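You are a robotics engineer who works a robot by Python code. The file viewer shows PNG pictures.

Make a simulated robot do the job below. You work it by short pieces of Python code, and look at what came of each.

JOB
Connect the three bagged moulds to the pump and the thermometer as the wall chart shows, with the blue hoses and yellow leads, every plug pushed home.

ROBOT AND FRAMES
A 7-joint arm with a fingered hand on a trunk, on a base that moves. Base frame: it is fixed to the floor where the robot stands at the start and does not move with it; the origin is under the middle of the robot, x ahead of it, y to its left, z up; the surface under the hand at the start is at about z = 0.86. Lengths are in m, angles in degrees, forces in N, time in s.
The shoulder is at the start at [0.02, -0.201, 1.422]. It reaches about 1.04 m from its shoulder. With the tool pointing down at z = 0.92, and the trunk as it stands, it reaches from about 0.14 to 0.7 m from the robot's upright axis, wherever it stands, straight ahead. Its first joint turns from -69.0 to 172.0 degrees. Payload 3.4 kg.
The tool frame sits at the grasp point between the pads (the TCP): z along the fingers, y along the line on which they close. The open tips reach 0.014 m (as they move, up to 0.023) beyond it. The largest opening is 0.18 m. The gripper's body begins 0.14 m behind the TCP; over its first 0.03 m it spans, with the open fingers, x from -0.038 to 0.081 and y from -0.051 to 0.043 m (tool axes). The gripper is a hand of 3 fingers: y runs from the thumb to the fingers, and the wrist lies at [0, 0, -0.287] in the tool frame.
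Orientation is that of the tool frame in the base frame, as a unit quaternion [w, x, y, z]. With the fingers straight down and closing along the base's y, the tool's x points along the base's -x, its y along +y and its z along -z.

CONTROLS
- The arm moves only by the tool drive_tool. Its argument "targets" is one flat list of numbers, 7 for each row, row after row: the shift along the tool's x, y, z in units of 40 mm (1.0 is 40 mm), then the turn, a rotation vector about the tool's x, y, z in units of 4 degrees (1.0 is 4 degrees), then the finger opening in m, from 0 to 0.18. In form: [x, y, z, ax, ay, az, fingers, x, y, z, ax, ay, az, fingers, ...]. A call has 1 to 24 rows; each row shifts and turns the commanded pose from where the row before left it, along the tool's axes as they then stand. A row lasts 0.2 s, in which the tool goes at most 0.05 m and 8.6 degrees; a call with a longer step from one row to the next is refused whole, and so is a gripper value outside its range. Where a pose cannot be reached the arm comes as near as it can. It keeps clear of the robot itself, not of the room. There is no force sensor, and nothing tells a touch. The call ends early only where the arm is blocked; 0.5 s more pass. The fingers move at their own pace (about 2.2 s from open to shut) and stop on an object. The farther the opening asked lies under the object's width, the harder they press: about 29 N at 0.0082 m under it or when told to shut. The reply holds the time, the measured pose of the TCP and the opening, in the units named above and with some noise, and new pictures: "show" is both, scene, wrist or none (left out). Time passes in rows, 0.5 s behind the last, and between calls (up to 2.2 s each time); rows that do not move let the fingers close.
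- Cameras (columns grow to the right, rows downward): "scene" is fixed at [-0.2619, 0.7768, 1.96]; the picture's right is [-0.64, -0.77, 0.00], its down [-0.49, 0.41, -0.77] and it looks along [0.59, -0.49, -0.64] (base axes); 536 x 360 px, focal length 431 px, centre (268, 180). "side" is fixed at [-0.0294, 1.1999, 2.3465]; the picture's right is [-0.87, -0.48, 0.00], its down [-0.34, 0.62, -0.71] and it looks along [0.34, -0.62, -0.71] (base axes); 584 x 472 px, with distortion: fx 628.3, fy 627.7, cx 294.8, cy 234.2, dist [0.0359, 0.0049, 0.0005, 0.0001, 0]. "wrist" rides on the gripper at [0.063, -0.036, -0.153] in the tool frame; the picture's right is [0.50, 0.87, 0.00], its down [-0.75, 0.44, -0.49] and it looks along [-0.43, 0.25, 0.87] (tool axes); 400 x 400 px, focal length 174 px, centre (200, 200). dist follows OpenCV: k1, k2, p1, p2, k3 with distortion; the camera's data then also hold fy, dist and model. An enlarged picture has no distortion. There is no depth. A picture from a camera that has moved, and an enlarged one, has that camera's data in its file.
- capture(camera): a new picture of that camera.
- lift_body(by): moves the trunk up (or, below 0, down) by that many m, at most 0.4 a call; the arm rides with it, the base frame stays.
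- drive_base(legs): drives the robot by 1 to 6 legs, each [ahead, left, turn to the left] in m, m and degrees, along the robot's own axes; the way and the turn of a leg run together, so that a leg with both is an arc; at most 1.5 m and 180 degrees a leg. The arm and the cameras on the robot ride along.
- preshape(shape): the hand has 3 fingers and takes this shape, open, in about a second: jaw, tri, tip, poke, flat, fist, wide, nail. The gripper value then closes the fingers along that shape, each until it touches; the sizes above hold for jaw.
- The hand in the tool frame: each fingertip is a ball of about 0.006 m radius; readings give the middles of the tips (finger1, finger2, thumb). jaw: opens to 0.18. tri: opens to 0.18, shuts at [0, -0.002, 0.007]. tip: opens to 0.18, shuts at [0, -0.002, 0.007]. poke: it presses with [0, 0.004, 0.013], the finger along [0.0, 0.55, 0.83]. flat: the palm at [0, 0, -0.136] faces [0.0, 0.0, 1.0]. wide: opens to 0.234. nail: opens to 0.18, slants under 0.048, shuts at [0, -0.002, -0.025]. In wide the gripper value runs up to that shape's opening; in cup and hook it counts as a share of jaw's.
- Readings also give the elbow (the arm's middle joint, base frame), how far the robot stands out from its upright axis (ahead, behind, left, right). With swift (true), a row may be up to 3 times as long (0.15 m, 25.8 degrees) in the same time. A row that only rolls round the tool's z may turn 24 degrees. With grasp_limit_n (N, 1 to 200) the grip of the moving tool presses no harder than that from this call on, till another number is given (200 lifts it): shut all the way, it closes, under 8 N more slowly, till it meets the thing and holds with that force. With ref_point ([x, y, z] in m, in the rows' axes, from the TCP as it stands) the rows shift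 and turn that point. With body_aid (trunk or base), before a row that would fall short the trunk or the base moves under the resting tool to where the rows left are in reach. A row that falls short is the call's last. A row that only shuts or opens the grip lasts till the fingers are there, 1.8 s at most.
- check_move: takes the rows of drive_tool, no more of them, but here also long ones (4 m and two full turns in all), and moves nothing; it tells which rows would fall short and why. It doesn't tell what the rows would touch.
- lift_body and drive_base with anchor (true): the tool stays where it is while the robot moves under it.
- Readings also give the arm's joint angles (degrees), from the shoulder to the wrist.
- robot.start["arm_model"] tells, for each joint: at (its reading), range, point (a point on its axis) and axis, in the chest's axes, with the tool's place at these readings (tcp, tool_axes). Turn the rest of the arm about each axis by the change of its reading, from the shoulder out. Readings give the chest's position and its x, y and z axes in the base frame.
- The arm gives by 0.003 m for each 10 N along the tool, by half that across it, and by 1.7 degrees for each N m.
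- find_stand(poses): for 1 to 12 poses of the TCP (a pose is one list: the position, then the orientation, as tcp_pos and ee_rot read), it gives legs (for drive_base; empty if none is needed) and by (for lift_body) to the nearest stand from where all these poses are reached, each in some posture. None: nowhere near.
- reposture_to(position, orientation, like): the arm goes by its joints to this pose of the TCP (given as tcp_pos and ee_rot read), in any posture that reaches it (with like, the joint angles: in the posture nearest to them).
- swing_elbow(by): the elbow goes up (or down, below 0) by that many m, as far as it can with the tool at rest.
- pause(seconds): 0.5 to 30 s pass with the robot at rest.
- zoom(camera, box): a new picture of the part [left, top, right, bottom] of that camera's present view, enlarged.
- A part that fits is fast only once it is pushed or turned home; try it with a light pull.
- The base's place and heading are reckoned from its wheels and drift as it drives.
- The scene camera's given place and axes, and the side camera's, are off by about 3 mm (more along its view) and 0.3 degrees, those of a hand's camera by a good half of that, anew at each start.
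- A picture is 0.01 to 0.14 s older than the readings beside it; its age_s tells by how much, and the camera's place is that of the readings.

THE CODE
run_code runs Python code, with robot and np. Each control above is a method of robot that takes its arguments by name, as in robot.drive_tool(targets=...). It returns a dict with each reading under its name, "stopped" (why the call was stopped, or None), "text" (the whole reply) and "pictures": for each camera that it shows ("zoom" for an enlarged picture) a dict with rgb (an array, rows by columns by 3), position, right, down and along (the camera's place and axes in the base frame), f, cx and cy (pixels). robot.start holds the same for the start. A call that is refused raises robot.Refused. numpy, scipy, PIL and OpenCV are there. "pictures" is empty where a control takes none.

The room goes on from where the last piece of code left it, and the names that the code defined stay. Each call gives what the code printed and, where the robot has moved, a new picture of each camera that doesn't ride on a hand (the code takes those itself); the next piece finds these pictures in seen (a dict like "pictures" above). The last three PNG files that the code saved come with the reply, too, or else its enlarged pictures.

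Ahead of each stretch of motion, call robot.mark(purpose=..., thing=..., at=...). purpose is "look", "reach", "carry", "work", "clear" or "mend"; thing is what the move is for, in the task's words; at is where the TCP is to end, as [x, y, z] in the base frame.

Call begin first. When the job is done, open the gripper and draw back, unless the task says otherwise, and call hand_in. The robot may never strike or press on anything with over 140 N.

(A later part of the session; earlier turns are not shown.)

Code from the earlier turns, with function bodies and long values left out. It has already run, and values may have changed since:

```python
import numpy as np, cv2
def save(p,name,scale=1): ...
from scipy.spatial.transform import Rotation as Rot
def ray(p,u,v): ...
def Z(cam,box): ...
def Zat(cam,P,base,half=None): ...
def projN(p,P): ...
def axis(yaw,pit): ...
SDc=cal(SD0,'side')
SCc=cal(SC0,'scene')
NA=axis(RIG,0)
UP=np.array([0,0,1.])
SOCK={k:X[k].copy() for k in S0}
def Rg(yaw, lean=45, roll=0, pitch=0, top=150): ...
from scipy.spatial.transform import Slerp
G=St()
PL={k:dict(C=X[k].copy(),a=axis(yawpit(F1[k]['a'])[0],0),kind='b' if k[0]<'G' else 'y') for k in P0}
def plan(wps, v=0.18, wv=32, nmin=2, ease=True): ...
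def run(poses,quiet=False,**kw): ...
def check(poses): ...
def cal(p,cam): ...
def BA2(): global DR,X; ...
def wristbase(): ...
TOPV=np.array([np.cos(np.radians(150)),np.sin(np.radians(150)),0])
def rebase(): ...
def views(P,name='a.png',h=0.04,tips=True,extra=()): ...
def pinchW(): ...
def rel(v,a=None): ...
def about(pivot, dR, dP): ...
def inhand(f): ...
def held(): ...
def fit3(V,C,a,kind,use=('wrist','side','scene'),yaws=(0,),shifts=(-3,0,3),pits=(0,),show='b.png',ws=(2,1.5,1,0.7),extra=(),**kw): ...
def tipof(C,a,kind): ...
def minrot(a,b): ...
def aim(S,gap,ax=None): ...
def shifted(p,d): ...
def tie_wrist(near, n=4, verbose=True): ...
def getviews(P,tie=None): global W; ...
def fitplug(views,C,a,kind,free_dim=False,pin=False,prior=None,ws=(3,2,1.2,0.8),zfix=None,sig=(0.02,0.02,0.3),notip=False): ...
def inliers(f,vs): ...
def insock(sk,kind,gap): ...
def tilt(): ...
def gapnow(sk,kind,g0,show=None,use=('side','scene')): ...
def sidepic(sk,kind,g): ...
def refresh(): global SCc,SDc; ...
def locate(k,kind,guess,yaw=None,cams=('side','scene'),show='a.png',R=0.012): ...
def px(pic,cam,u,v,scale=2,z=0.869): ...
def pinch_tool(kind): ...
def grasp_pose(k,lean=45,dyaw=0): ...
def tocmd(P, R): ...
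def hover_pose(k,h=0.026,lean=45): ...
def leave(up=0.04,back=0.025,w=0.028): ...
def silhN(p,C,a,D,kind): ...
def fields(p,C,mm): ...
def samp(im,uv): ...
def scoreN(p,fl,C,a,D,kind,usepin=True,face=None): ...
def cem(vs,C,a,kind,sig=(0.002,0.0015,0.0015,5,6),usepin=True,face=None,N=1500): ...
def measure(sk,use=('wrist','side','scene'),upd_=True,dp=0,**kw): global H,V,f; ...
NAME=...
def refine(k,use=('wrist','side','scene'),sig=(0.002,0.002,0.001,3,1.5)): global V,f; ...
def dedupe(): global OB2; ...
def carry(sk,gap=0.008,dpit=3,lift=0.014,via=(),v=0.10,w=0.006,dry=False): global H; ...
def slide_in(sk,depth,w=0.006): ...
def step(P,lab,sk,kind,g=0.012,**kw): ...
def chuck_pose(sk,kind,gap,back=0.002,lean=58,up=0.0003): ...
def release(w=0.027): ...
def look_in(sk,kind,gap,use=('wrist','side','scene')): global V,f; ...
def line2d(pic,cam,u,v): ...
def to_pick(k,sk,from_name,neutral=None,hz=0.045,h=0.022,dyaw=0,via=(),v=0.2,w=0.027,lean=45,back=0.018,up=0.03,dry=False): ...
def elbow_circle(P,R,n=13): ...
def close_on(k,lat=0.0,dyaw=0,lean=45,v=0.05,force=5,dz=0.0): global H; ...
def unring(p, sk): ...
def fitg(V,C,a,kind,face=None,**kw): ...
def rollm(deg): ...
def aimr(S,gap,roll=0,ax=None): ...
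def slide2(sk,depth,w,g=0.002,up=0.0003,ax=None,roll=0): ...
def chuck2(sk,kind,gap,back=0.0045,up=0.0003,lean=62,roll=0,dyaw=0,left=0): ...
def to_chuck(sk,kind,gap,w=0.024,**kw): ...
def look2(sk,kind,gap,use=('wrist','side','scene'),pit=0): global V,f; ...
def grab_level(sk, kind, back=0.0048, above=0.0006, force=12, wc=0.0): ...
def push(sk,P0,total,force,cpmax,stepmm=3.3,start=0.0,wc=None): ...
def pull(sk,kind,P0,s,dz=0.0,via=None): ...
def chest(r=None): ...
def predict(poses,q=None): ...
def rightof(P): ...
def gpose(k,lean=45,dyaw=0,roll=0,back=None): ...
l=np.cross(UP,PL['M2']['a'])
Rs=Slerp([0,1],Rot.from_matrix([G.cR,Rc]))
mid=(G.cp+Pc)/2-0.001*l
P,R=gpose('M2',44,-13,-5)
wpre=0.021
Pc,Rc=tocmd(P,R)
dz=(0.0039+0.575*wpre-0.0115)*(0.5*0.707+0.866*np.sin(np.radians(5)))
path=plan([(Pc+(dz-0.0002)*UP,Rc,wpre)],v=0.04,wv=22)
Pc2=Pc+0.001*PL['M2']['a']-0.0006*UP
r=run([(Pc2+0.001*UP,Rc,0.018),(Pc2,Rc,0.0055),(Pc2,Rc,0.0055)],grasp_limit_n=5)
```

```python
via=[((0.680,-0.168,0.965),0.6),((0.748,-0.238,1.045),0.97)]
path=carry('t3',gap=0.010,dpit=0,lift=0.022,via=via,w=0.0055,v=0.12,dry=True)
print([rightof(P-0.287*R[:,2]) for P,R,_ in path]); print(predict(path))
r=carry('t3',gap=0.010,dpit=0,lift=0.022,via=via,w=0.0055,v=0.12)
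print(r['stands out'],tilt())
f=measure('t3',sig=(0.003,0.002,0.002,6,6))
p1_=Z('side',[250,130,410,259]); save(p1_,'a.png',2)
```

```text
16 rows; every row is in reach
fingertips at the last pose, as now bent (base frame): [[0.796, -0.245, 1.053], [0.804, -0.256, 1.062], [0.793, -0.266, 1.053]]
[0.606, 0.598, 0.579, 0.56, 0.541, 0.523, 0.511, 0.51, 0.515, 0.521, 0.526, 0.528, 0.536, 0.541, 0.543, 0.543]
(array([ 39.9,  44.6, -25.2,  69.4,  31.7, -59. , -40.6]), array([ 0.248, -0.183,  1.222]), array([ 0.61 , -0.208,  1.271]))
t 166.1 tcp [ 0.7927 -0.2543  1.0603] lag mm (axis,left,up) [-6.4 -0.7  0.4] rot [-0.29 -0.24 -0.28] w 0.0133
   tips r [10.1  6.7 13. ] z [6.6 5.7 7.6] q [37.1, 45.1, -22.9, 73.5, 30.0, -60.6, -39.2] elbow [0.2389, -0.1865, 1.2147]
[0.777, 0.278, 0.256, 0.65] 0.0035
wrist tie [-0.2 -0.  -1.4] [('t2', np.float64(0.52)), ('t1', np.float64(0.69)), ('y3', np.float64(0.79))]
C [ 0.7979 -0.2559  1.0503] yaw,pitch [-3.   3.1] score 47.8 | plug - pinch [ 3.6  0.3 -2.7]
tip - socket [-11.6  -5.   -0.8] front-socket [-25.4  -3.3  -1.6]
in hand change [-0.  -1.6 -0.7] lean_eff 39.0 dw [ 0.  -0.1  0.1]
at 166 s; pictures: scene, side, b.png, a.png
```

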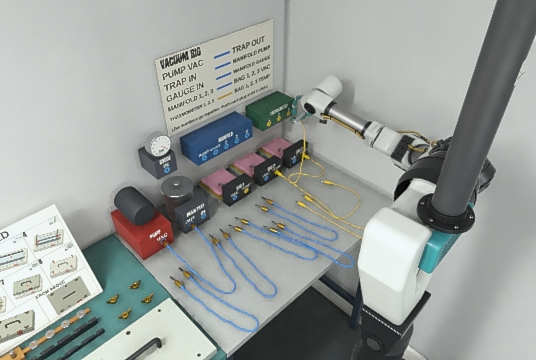

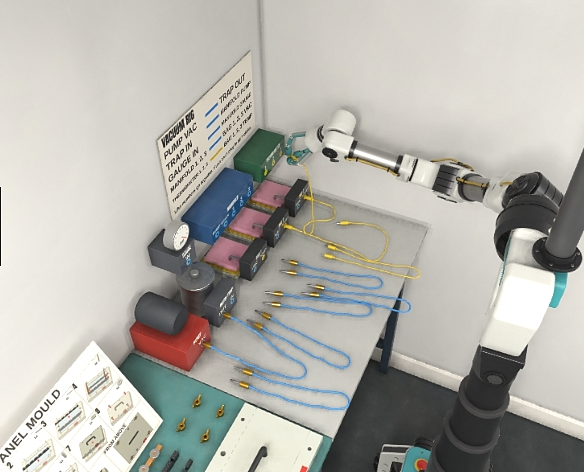

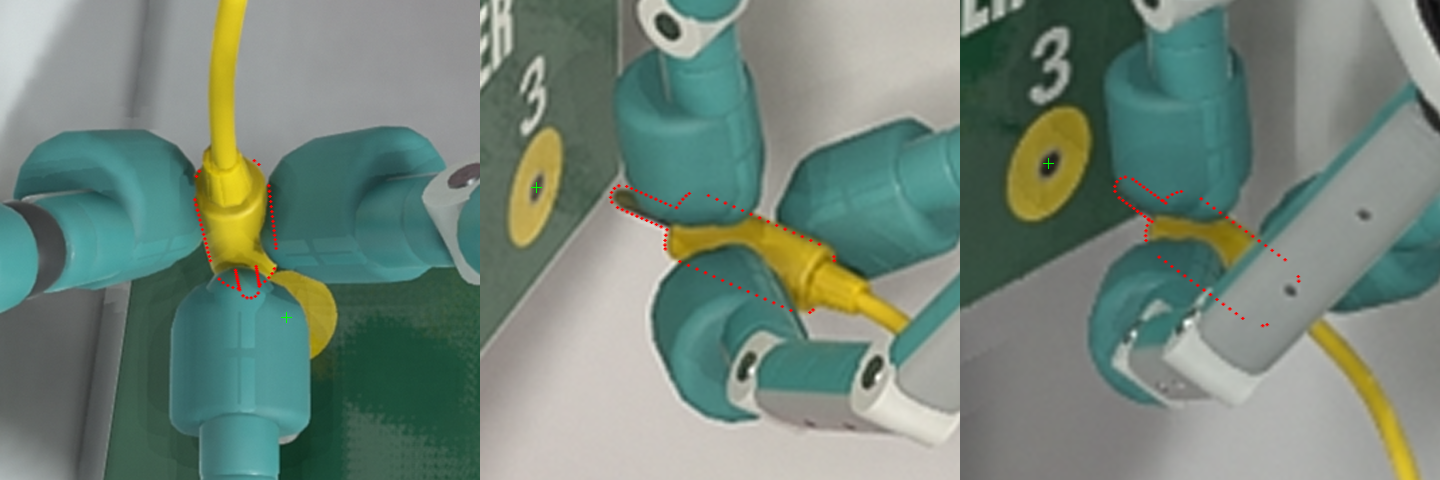

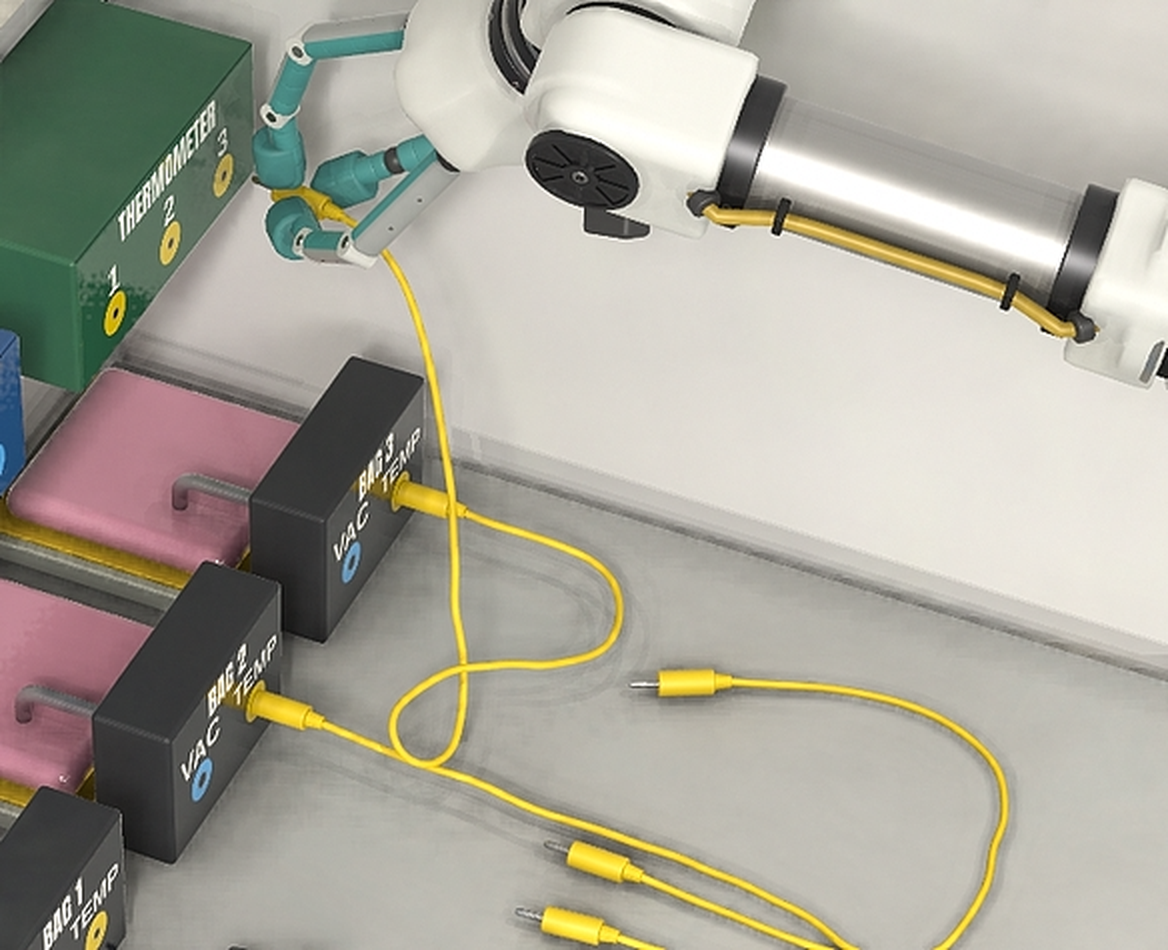

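```python
P,R=aimr(SOCK['t3'],0.003,-2,axis(np.radians(3.5),np.radians(0.5)))
robot.mark(purpose='carry',thing=NAME['t3'],at=[float(x) for x in P])
r=run(plan([(P,R,0.0055)],v=0.03,wv=15))
print(r['stands out'],tilt())
f=measure('t3')
```

```text
t 167.4 tcp [ 0.8026 -0.2532  1.0633] lag mm (axis,left,up) [-5.1 -2.2  1.3] rot [-0.28 -0.28 -0.4 ] w 0.0136
   tips r [10.1  6.7 11.5] z [6.6 5.7 7.3] q [41.4, 45.5, -25.4, 69.6, 35.9, -60.8, -49.2] elbow [0.251, -0.1851, 1.23]
[0.787, 0.278, 0.256, 0.657] 0.0037
wrist tie [-0.1 -0.3 -0.6] [('t2', np.float64(0.58)), ('t1', np.float64(0.5)), ('y3', np.float64(0.79))]
C [ 0.8058 -0.2545  1.0527] yaw,pitch [ 2.5 -0.5] score 47.7 | plug - pinch [ 3.2 -0.3 -2.6]
tip - socket [-3.3 -1.6 -0.1] front-socket [-17.3  -1.2   0.1]
in hand change [-0.5  0.3  0.1] lean_eff 40.1 dw [-0.  -0.   0.1]
at 167 s; pictures: scene, side, b.png
```

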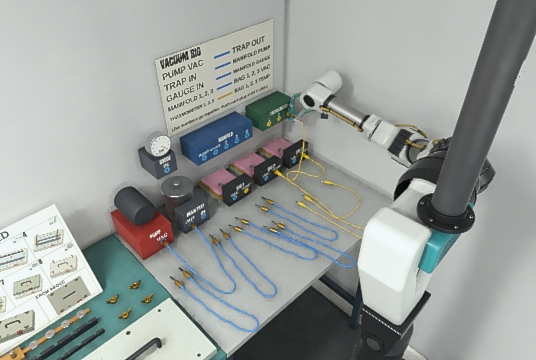

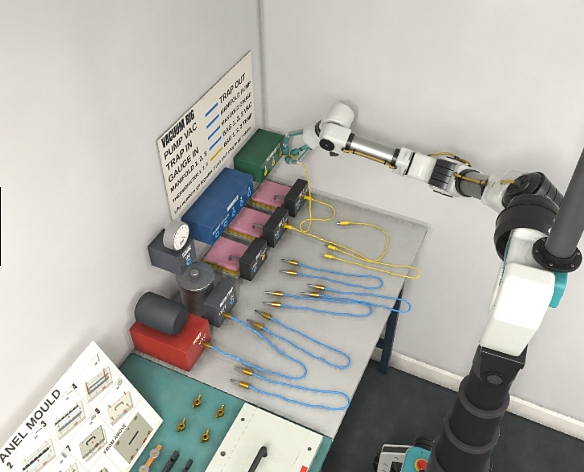

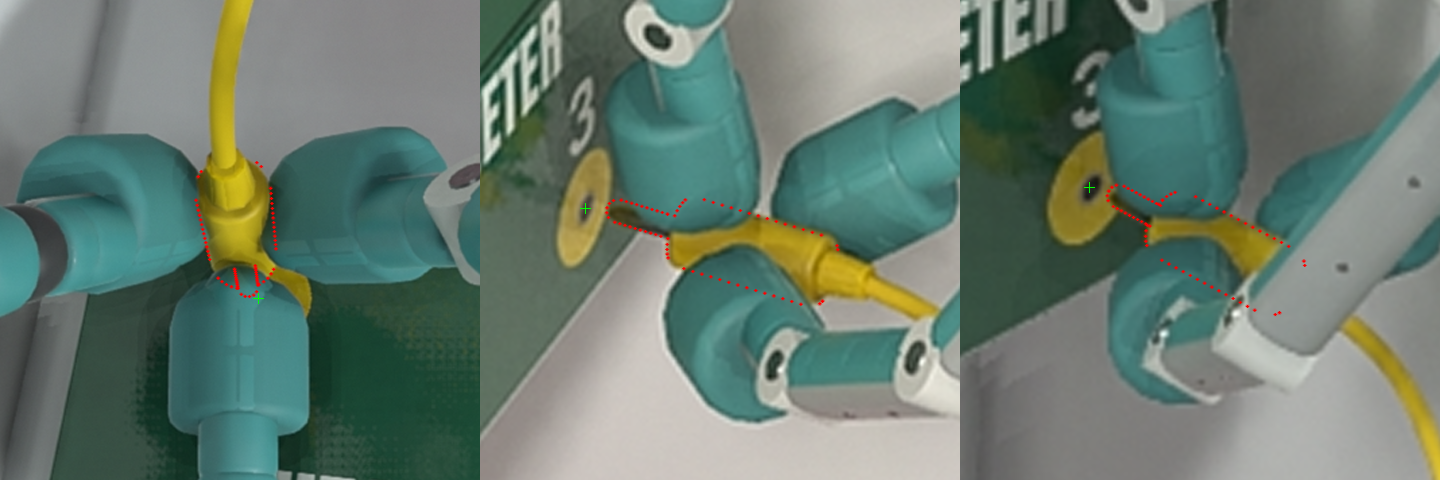

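```python
r=slide2('t3',0.005,0.0055,ax=axis(np.radians(3.5),0),up=0.0002)
print(r['stands out'],tilt())
f=measure('t3')
```

```text
t 169.0 tcp [ 0.81   -0.2499  1.0636] lag mm (axis,left,up) [-5.6 -0.5  1.6] rot [-0.22  0.28 -0.27] w 0.0061
   tips r [8.  7.2 9.8] z [6.8 5.  6.8] q [43.0, 44.8, -26.1, 67.3, 36.8, -60.1, -51.3] elbow [0.2599, -0.1799, 1.2349]
[0.794, 0.278, 0.256, 0.655] 0.0036
wrist tie [-0.6  0.1 -1.4] [('t2', np.float64(0.44)), ('t1', np.float64(0.65))]
C [ 0.815  -0.254   1.0547] yaw,pitch [-0.4  2.7] score 33.5 | plug - pinch [ 4.2 -1.  -1.4]
tip - socket [ 5.7 -3.1  3.4] front-socket [-8.2 -2.   2.8]
in hand change [ 1.5 -1.5  2.1] lean_eff 37.6 dw [-0.  -0.  -0.1]
at 169 s; pictures: scene, side, b.png
```

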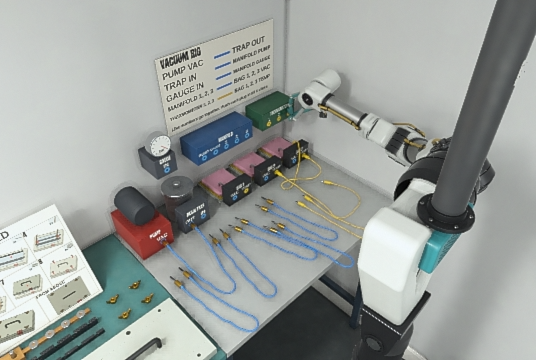

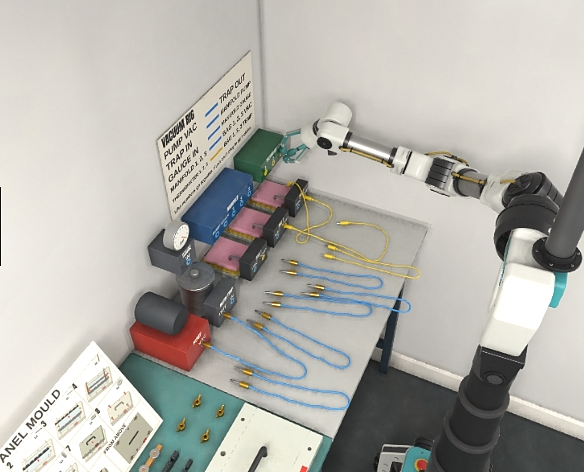

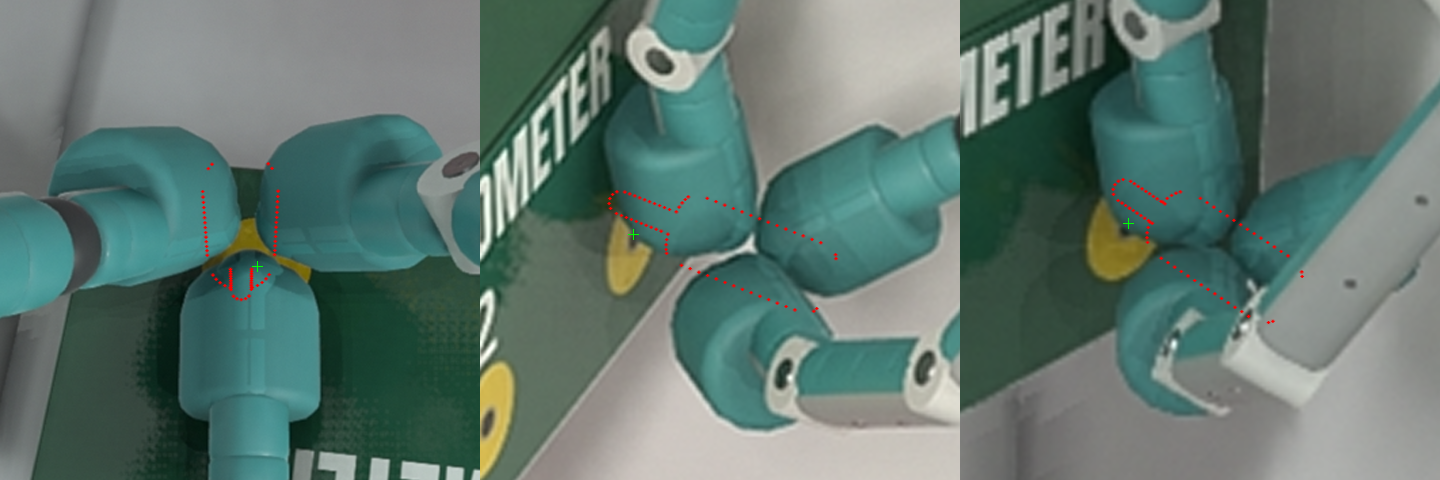

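```python
p1_=Z('side',[265,160,365,241]); save(p1_,'a.png',2)
p2_=Z('scene',[255,125,345,185]); save(p2_,'b.png',2)
W=wristbase(); save(W,'c.png',2)
```

```text
at 169 s; pictures: a.png, b.png, c.png
```

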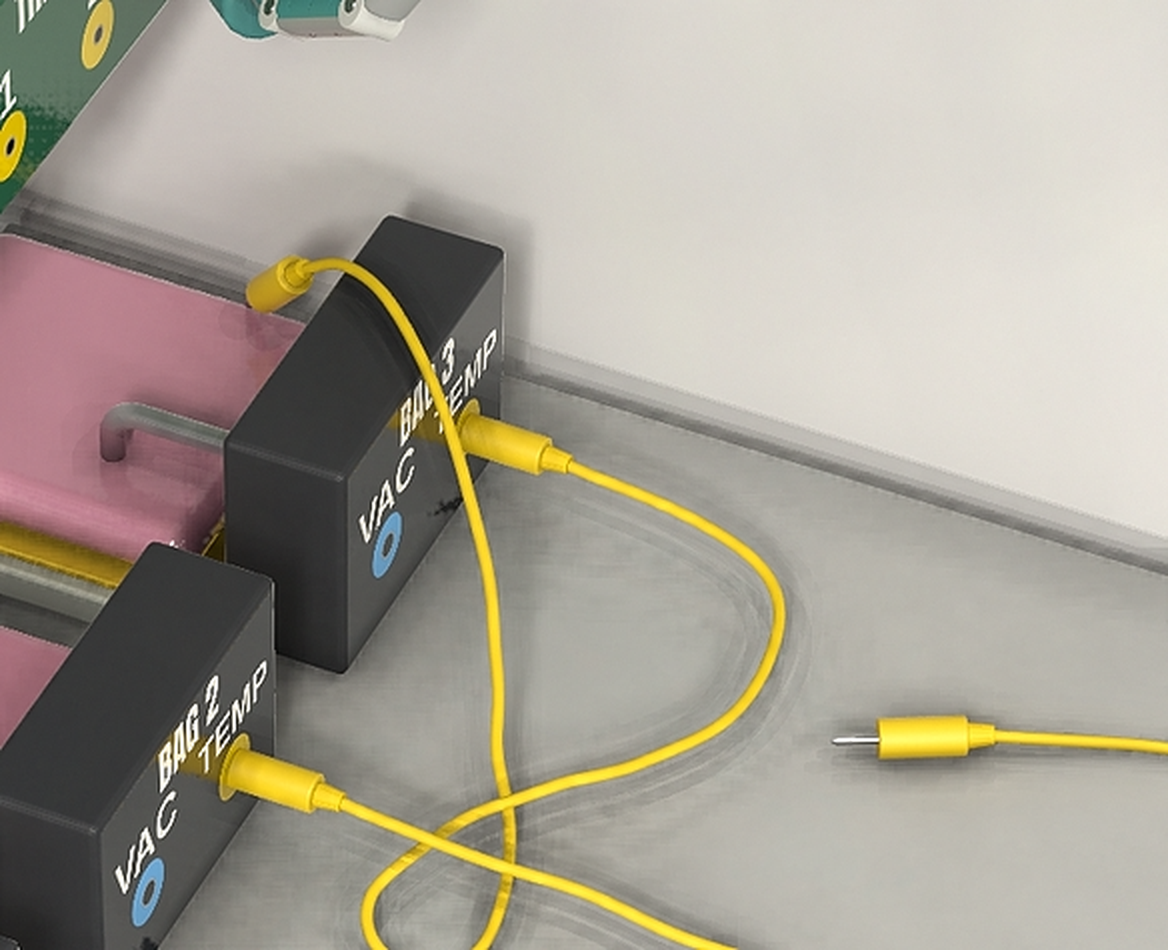

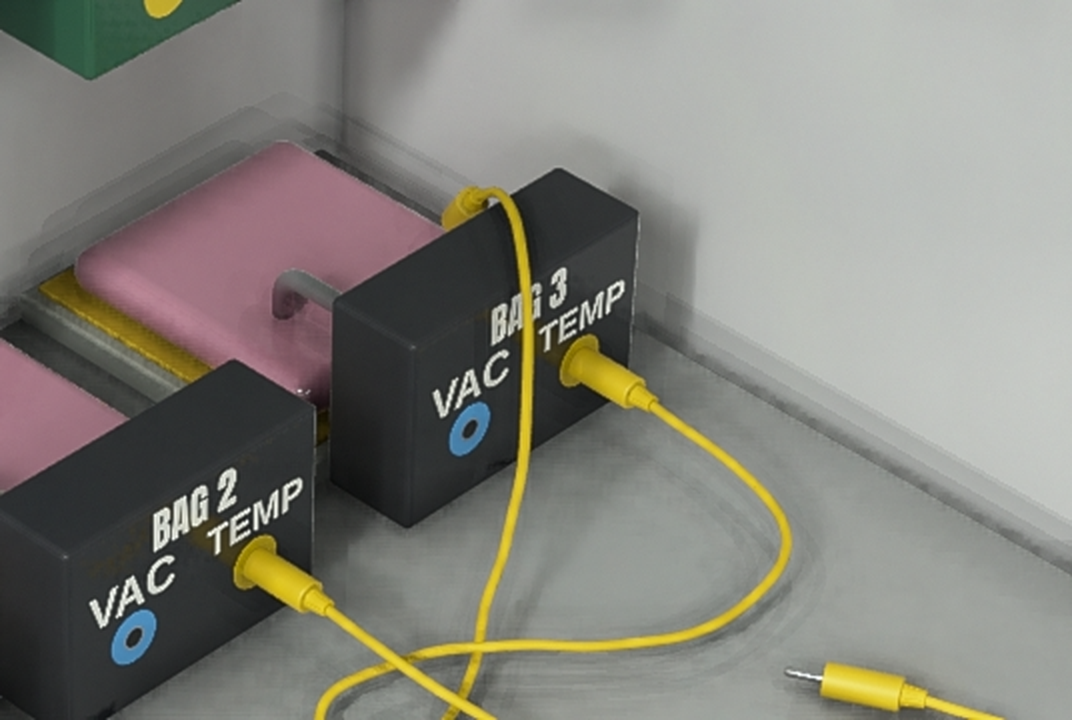

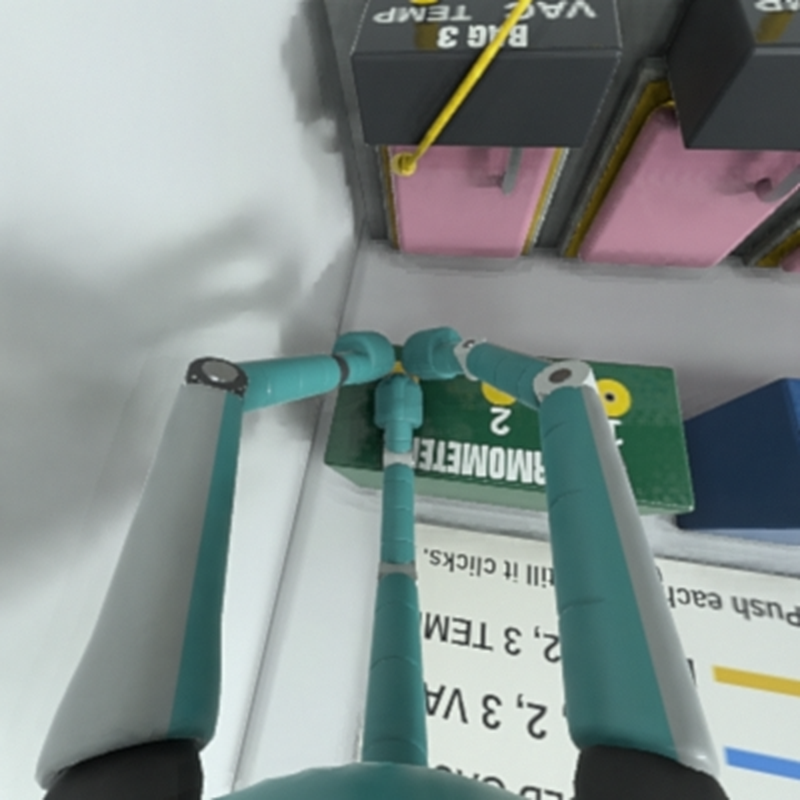

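```python
print(G.r['shape'])
def tri(rays):
    A=np.zeros((3,3));b=np.zeros(3)
    for o,d in rays:
        d=d/np.linalg.norm(d); M=np.eye(3)-np.outer(d,d); A+=M; b+=M@o
    P=np.linalg.solve(A,b); return P,[round(1000*float(np.linalg.norm(np.cross(P-o,d/np.linalg.norm(d)))),1) for o,d in rays]
s=cal(p1_,'side'); c=cal(p2_,'scene'); w_=cal(W,'wrist')
def R3(sv=None,cv=None,wv=None):
    rs=[]
    if sv: rs.append(ray(s,sv[0]/2,sv[1]/2))
    if cv: rs.append(ray(c,cv[0]/2,cv[1]/2))
    if wv: rs.append(ray(w_,wv[0]/2,wv[1]/2))
    return tri(rs)
print('rear',R3((293,273),(472,201),(405,163)))
print('box FL',R3((342,478),(413,347),(618,50)))
print('box BL',R3((226,443),(334,299),(580,148)))
print('box BR',R3((390,216),(560,169),(365,146)))
print('box FR',R3((503,250),(638,212),(353,48)))
print('pipe foot',R3((113,455),(283,313),(508,188)))
```

```text
jaw
rear (array([ 0.8092714 , -0.26693083,  0.92201265]), [0.4, 0.1, 0.5])
box FL (array([ 0.74258666, -0.17751078,  0.9384491 ]), [0.4, 0.1, 0.4])
box BL (array([ 0.77993464, -0.17487798,  0.93885589]), [1.2, 0.4, 1.4])
box BR (array([ 0.7878972 , -0.28722597,  0.93861783]), [1.1, 1.1, 2.1])
box FR (array([ 0.74865414, -0.28803244,  0.93977151]), [0.4, 0.2, 0.5])
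pipe foot (array([ 0.83290405, -0.19686934,  0.89586448]), [2.7, 3.1, 5.6])
at 169 s; pictures: none, as the robot has not moved
```

```python
def ymask(p):
    I=p['rgb'].astype(float); return ((np.minimum(I[...,0],I[...,1])-I[...,2])>55)
from scipy import ndimage as ndi
def trace(pa,pts,others,zr=(0.86,0.97)):
    out=[]
    DT=[ndi.gaussian_filter(ymask(o).astype(np.float32),2.0) for o in others]
    for u,v in pts:
        o,d=ray(pa,u,v); zs=np.arange(zr[0],zr[1],0.0003); P=o+np.outer((zs-o[2])/d[2],d)
        sc=np.ones(len(zs))
        for q,D in zip(others,DT):
            uv=projN(q,P); sc*=ndi.map_coordinates(D,[uv[:,1],uv[:,0]],order=1)+0.01
        i=sc.argmax(); out.append(P[i]); print((u,v),P[i].round(4),sc[i].round(2))
    return np.array(out)
wz=cal(Z('wrist',[180,0,280,100]),'wrist')
LD=trace(s,[(u/2,v/2) for u,v in [(305,267),(330,264),(350,269),(370,282),(390,303),(408,333),(424,365),(440,402)]],[c,wz],(0.90,0.97))
V={'wrist':wz,'side':cal(Zat('side',np.array([0.815,-0.268,0.914]),SDc),'side'),'scene':cal(Zat('scene',np.array([0.815,-0.268,0.914]),SCc),'scene')}
f=fitg(V,np.array([0.816,-0.269,0.912]),axis(np.radians(-20),np.radians(-50)),'y',sig=(0.002,0.002,0.002,12,10))
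```

```text
(152.5, 133.5) [ 0.8015 -0.2612  0.9315] 0.96
(165.0, 132.0) [ 0.791  -0.2576  0.9396] 0.74
(175.0, 134.5) [ 0.7819 -0.2535  0.9444] 0.77
(185.0, 141.0) [ 0.7725 -0.2488  0.9468] 0.85
(195.0, 151.5) [ 0.7624 -0.2427  0.9474] 0.87
(204.0, 166.5) [ 0.7521 -0.235   0.9459] 0.88
(212.0, 182.5) [ 0.7433 -0.2287  0.942 ] 0.89
(220.0, 201.0) [ 0.7337 -0.2209  0.9378] 0.87
C [ 0.8157 -0.2692  0.9144] yaw,pitch [-27.2 -48. ] score 39.3 | plug - pinch [113.9 -12.4 -87.1]
at 169 s; pictures: b.png
```

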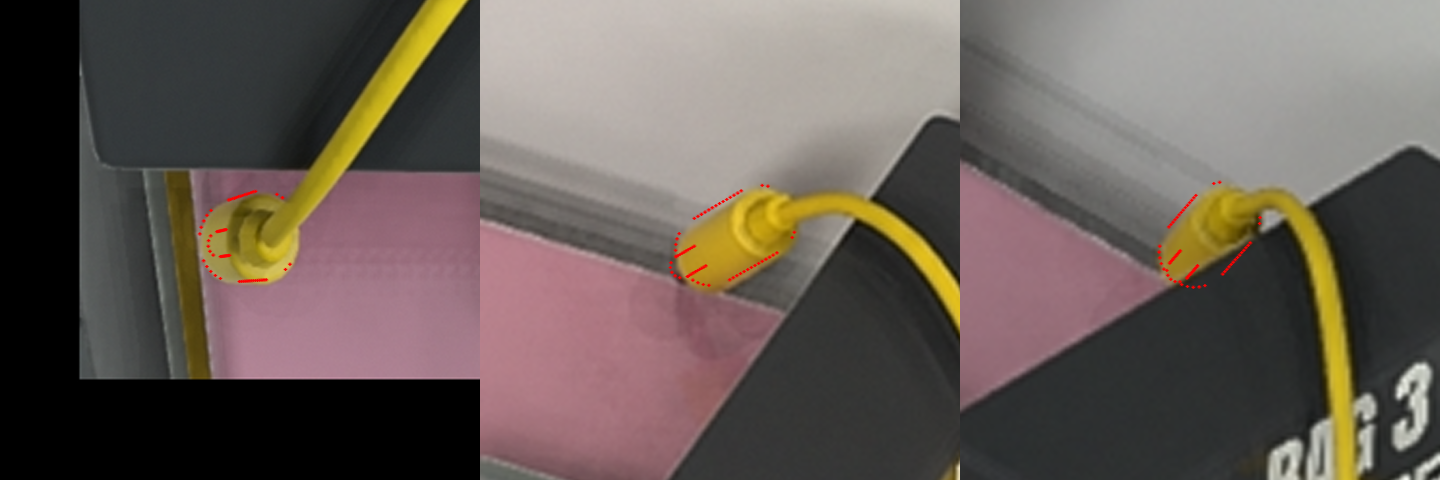

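```python
LP=np.array([0.7752,-0.2502,0.9462]); hy=np.radians(-27); Rl=Rg(hy,45); w=0.019; rr=0.0039+0.575*w
mid=np.array([LP[0],LP[1],0.9452])-0.002*axis(hy,0)
Pl=mid-Rl@(-TOPV*rr/2+np.array([0,0,0.007]))
Ph=Pl+0.016*UP+np.array([0.005,0.0015,-0.0012])
Rs=Slerp([0,1],Rot.from_matrix([G.cR,Rl]))
path=plan([(G.cp-0.028*NA-0.02*UP,Rs([0.3]).as_matrix()[0],0.012),(Ph+0.025*UP-0.004*NA,Rs([0.92]).as_matrix()[0],w),(Ph,Rl,w)],v=0.11)
check(path); print(predict(path))
robot.mark(purpose='mend',thing=NAME['t3'],at=[float(x) for x in Ph])
r=run(path+[path[-1]]); print(r['stands out'],tilt())
W=wristbase(); d=tie_wrist(LP); G.p=G.p+d
ps=views(LP,'b.png',h=0.04,extra=list(LD))
print('lower tips mid - lead',rel(G.p+G.R@(-TOPV*rr/2+np.array([0,0,0.007]))-LP,axis(hy,0)))
```

```text
7 rows; every row is in reach
fingertips at the last pose, as now bent (base frame): [[0.778, -0.244, 0.964], [0.781, -0.254, 0.972], [0.772, -0.257, 0.963]]
(array([ 31.9,  35.4, -21.3,  65.3,   9.6, -55.1, -13.6]), array([ 0.235, -0.137,  1.165]), array([ 0.598, -0.156,  1.173]))
t 171.3 tcp [ 0.7726 -0.2492  0.971 ] lag mm (axis,left,up) [-6.2 -0.8  0.8] rot [ 0.07 -0.08 -0.25] w 0.02
   tips r [15.8 16.1 16.1] z [7.2 7.6 7.1] q [30.2, 35.8, -20.3, 68.4, 8.9, -56.7, -12.9] elbow [0.2265, -0.1385, 1.1632]
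[0.758, 0.278, 0.256, 0.622] 0.0034
wrist tie [ 0.8  1.2 -0.9] [('y3', np.float64(0.79)), ('v3', np.float64(0.75)), ('t3', np.float64(1.0)), ('t2', np.float64(0.73))]
lower tips mid - lead [-3.   0.3 15.8]
at 171 s; pictures: scene, side, b.png
```

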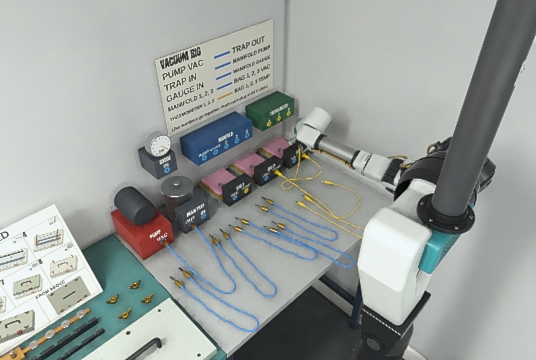

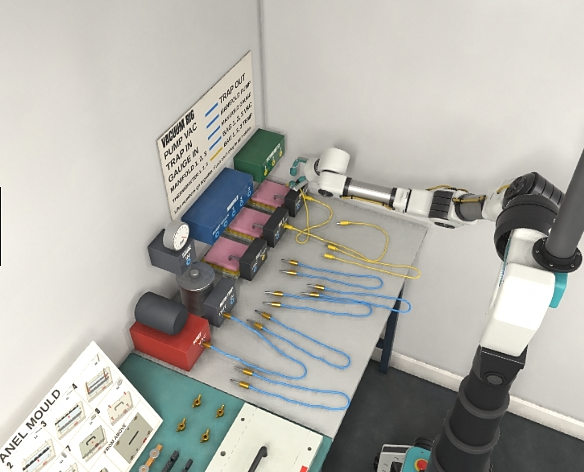

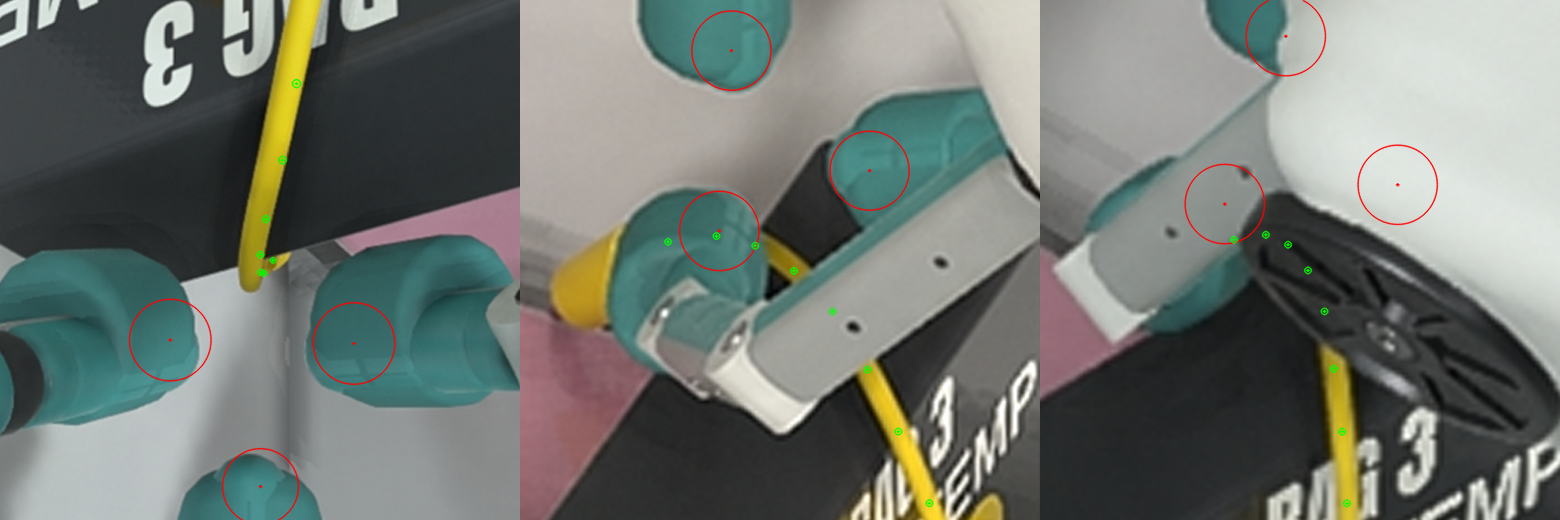

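```python
hl=np.cross(UP,axis(hy,0))
Pc=G.cp-0.0172*UP-0.0012*hl+0.001*axis(hy,0); Rc=G.cR.copy()
path=plan([(Pc,Rc,w)],v=0.04)+[(Pc-0.001*UP,Rc,0.011),(Pc-0.0022*UP,Rc,0.0),(Pc-0.0022*UP,Rc,0.0)]
robot.mark(purpose='mend',thing=NAME['t3'],at=[float(x) for x in Pc])
r=run(path,grasp_limit_n=6); print(tilt())
W=wristbase()
ps=views(LP,'b.png',h=0.04,tips=False)
```

```text
t 173.0 tcp [ 0.7741 -0.2508  0.9537] lag mm (axis,left,up) [-5.  -1.   2.9] rot [-0.07 -0.03 -0.2 ] w 0.0121
   tips r [7.  6.2 7.1] z [5.  4.  6.1] q [30.2, 35.0, -20.7, 65.4, 8.2, -53.8, -12.6] elbow [0.2281, -0.1338, 1.1578]
0.0028
at 173 s; pictures: scene, side, b.png
```

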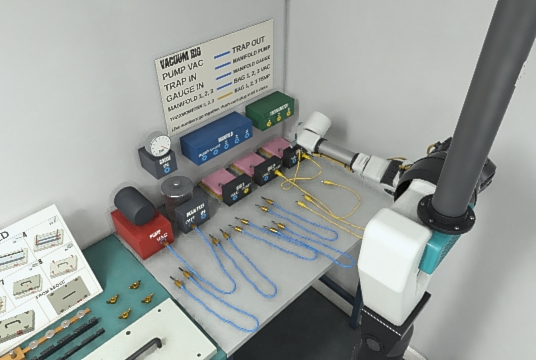

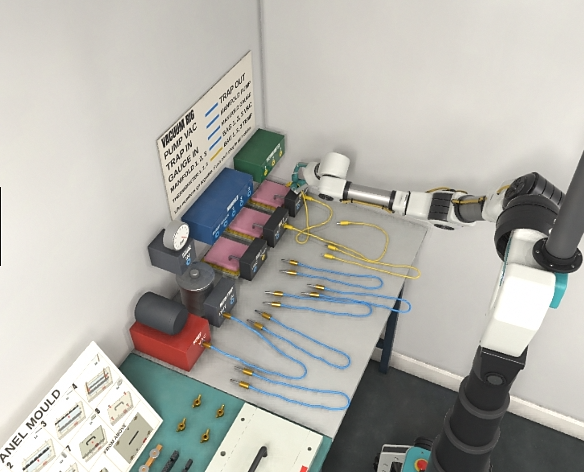

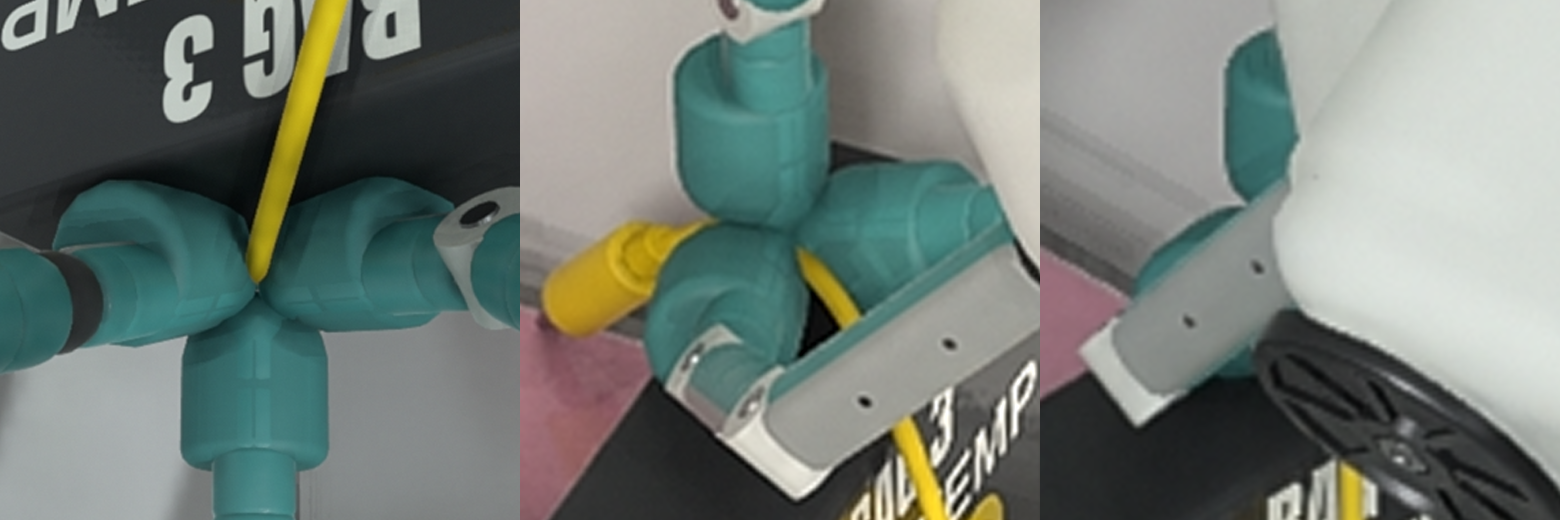

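```python
ah=axis(hy,0); Pg0=G.cp.copy()
path=plan([(Pg0+0.03*UP-0.003*ah,Rc,0.0),(Pg0+0.05*UP-0.018*ah,Rc,0.0)],v=0.07)
robot.mark(purpose='mend',thing=NAME['t3'],at=[float(x) for x in path[-1][0]])
r=run(path); print(tilt())
p1_=Z('side',[265,145,365,226]); save(p1_,'a.png',2)
W=wristbase(); save(W,'c.png',2)
```

```text
t 174.8 tcp [ 0.7584 -0.2431  1.0019] lag mm (axis,left,up) [-4.7 -1.5  1.1] rot [ 0.03 -0.08 -0.16] w 0.0045
   tips r [7.  4.7 7.3] z [7.4 5.9 7.3] q [27.7, 37.9, -18.4, 76.6, 9.9, -62.3, -12.7] elbow [0.2104, -0.1528, 1.1639]
0.0033
at 175 s; pictures: scene, side, a.png, c.png
```

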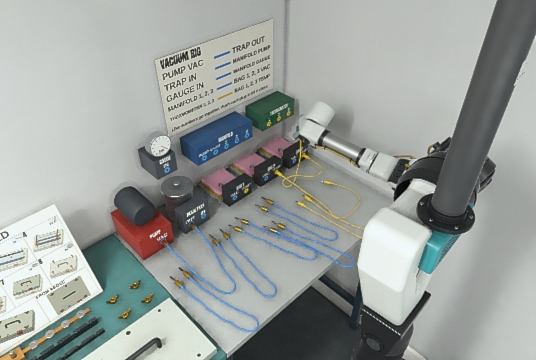

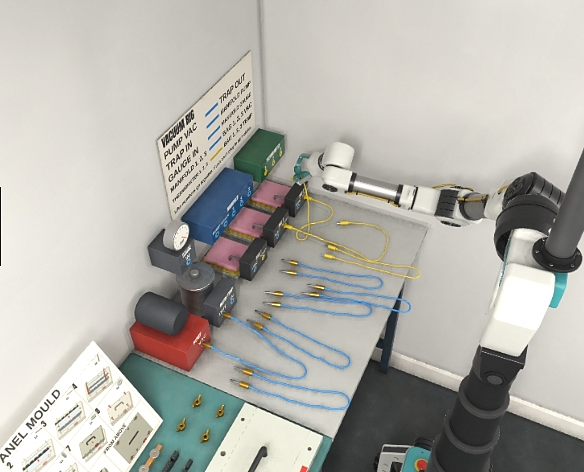

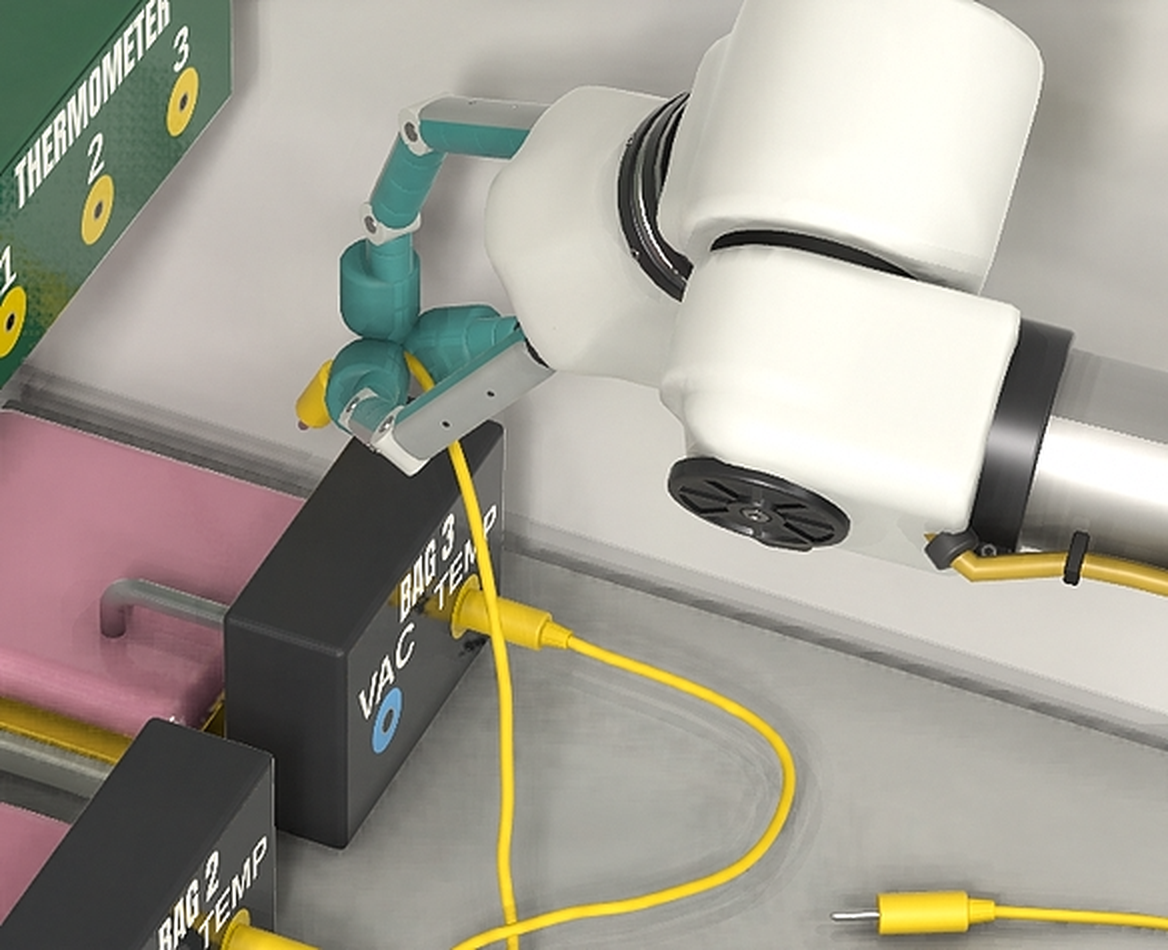

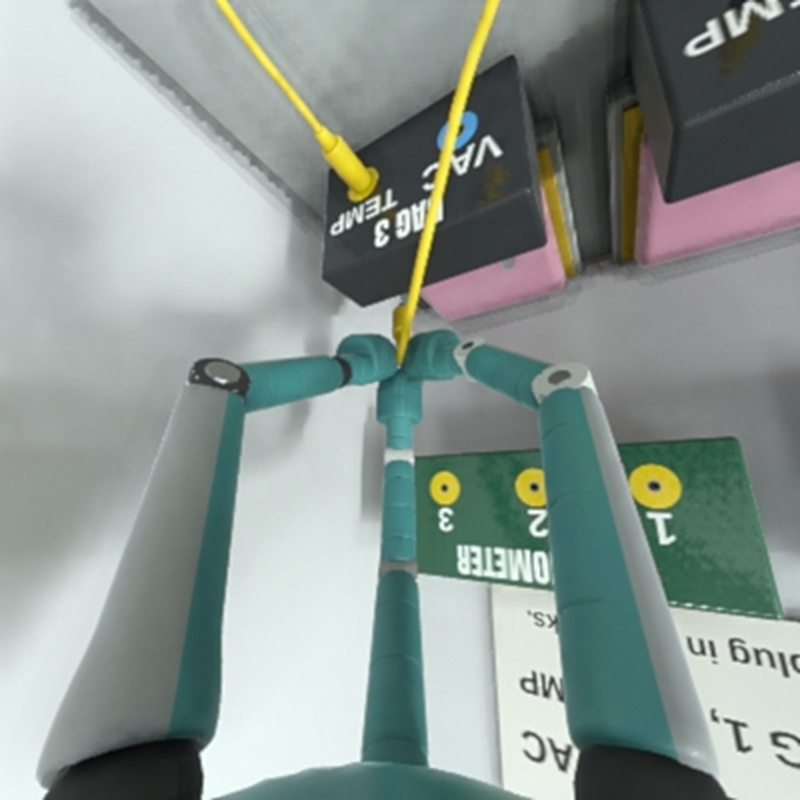

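```python
C0=np.array([0.797,-0.261,0.958])
V={'wrist':cal(Zat('wrist',C0,W,half=45),'wrist'),'side':cal(Zat('side',C0,SDc),'side'),'scene':cal(Zat('scene',C0,SCc),'scene')}
f=fitg(V,C0,axis(np.radians(-27),np.radians(-58)),'y',sig=(0.005,0.004,0.005,12,10))
print(tipof(f['C'],f['a'],'y'),G.p+G.R@[0,0,0.007])
```

```text
C [ 0.7953 -0.2621  0.9534] yaw,pitch [-27.5 -60.2] score 34.9 | plug - pinch [56.2  1.5 11.9]
[ 0.80713575 -0.26826825  0.93005726] [ 0.76249169 -0.24680689  0.99888578]
at 175 s; pictures: b.png
```

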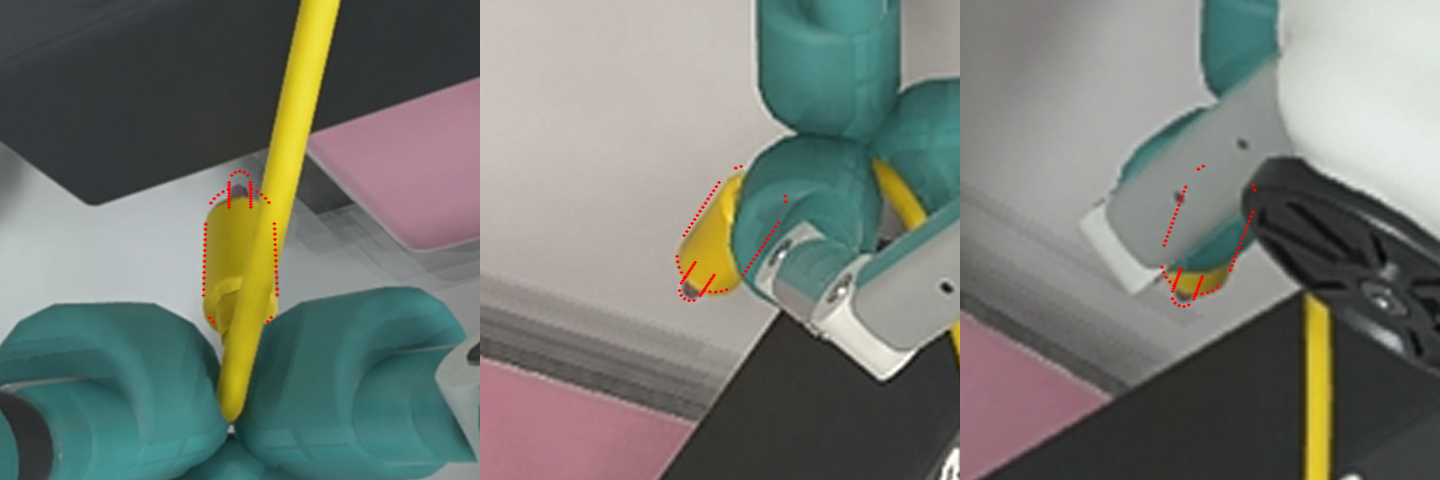

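```python
cen=G.p+G.R@[0,0,0.007]; off=G.cp-cen
tipc=np.array([0.7825,-0.2555,0.939])
wp=[cen+0.013*UP-0.010*ah, cen+0.013*UP-0.028*ah,
    tipc-0.064*ah+0.050*UP, tipc-0.074*ah+0.024*UP, tipc-0.0755*ah+0.010*UP]
path=plan([(p+off,Rc,0.0) for p in wp],v=0.06)
robot.mark(purpose='mend',thing=NAME['t3'],at=[float(x) for x in path[-1][0]])
r=run(path); print(tilt())
p1_=Z('side',[265,155,365,236]); save(p1_,'a.png',2)
W=wristbase(); save(W,'c.png',2)
C0=np.array([0.765,-0.247,0.945])
V={'wrist':cal(Zat('wrist',C0,W,half=45),'wrist'),'side':cal(Zat('side',C0,SDc),'side'),'scene':cal(Zat('scene',C0,SCc),'scene')}
f=fitg(V,C0,axis(np.radians(-27),np.radians(-5)),'y',sig=(0.005,0.005,0.002,12,6))
```

```text
t 177.4 tcp [ 0.7117 -0.2172  0.9516] lag mm (axis,left,up) [-4.1 -1.2  0.7] rot [ 0.03 -0.08 -0.16] w 0.0044
   tips r [7.  4.7 7.3] z [7.4 5.9 7.3] q [17.8, 36.6, -16.9, 83.4, 4.5, -61.4, -7.0] elbow [0.1639, -0.1537, 1.1333]
0.0029
C [ 0.7655 -0.2415  0.9465] yaw,pitch [-27.4  -0.8] score 50.3 | plug - pinch [57.1  3.   1.3]
at 178 s; pictures: scene, side, a.png, c.png, b.png
```

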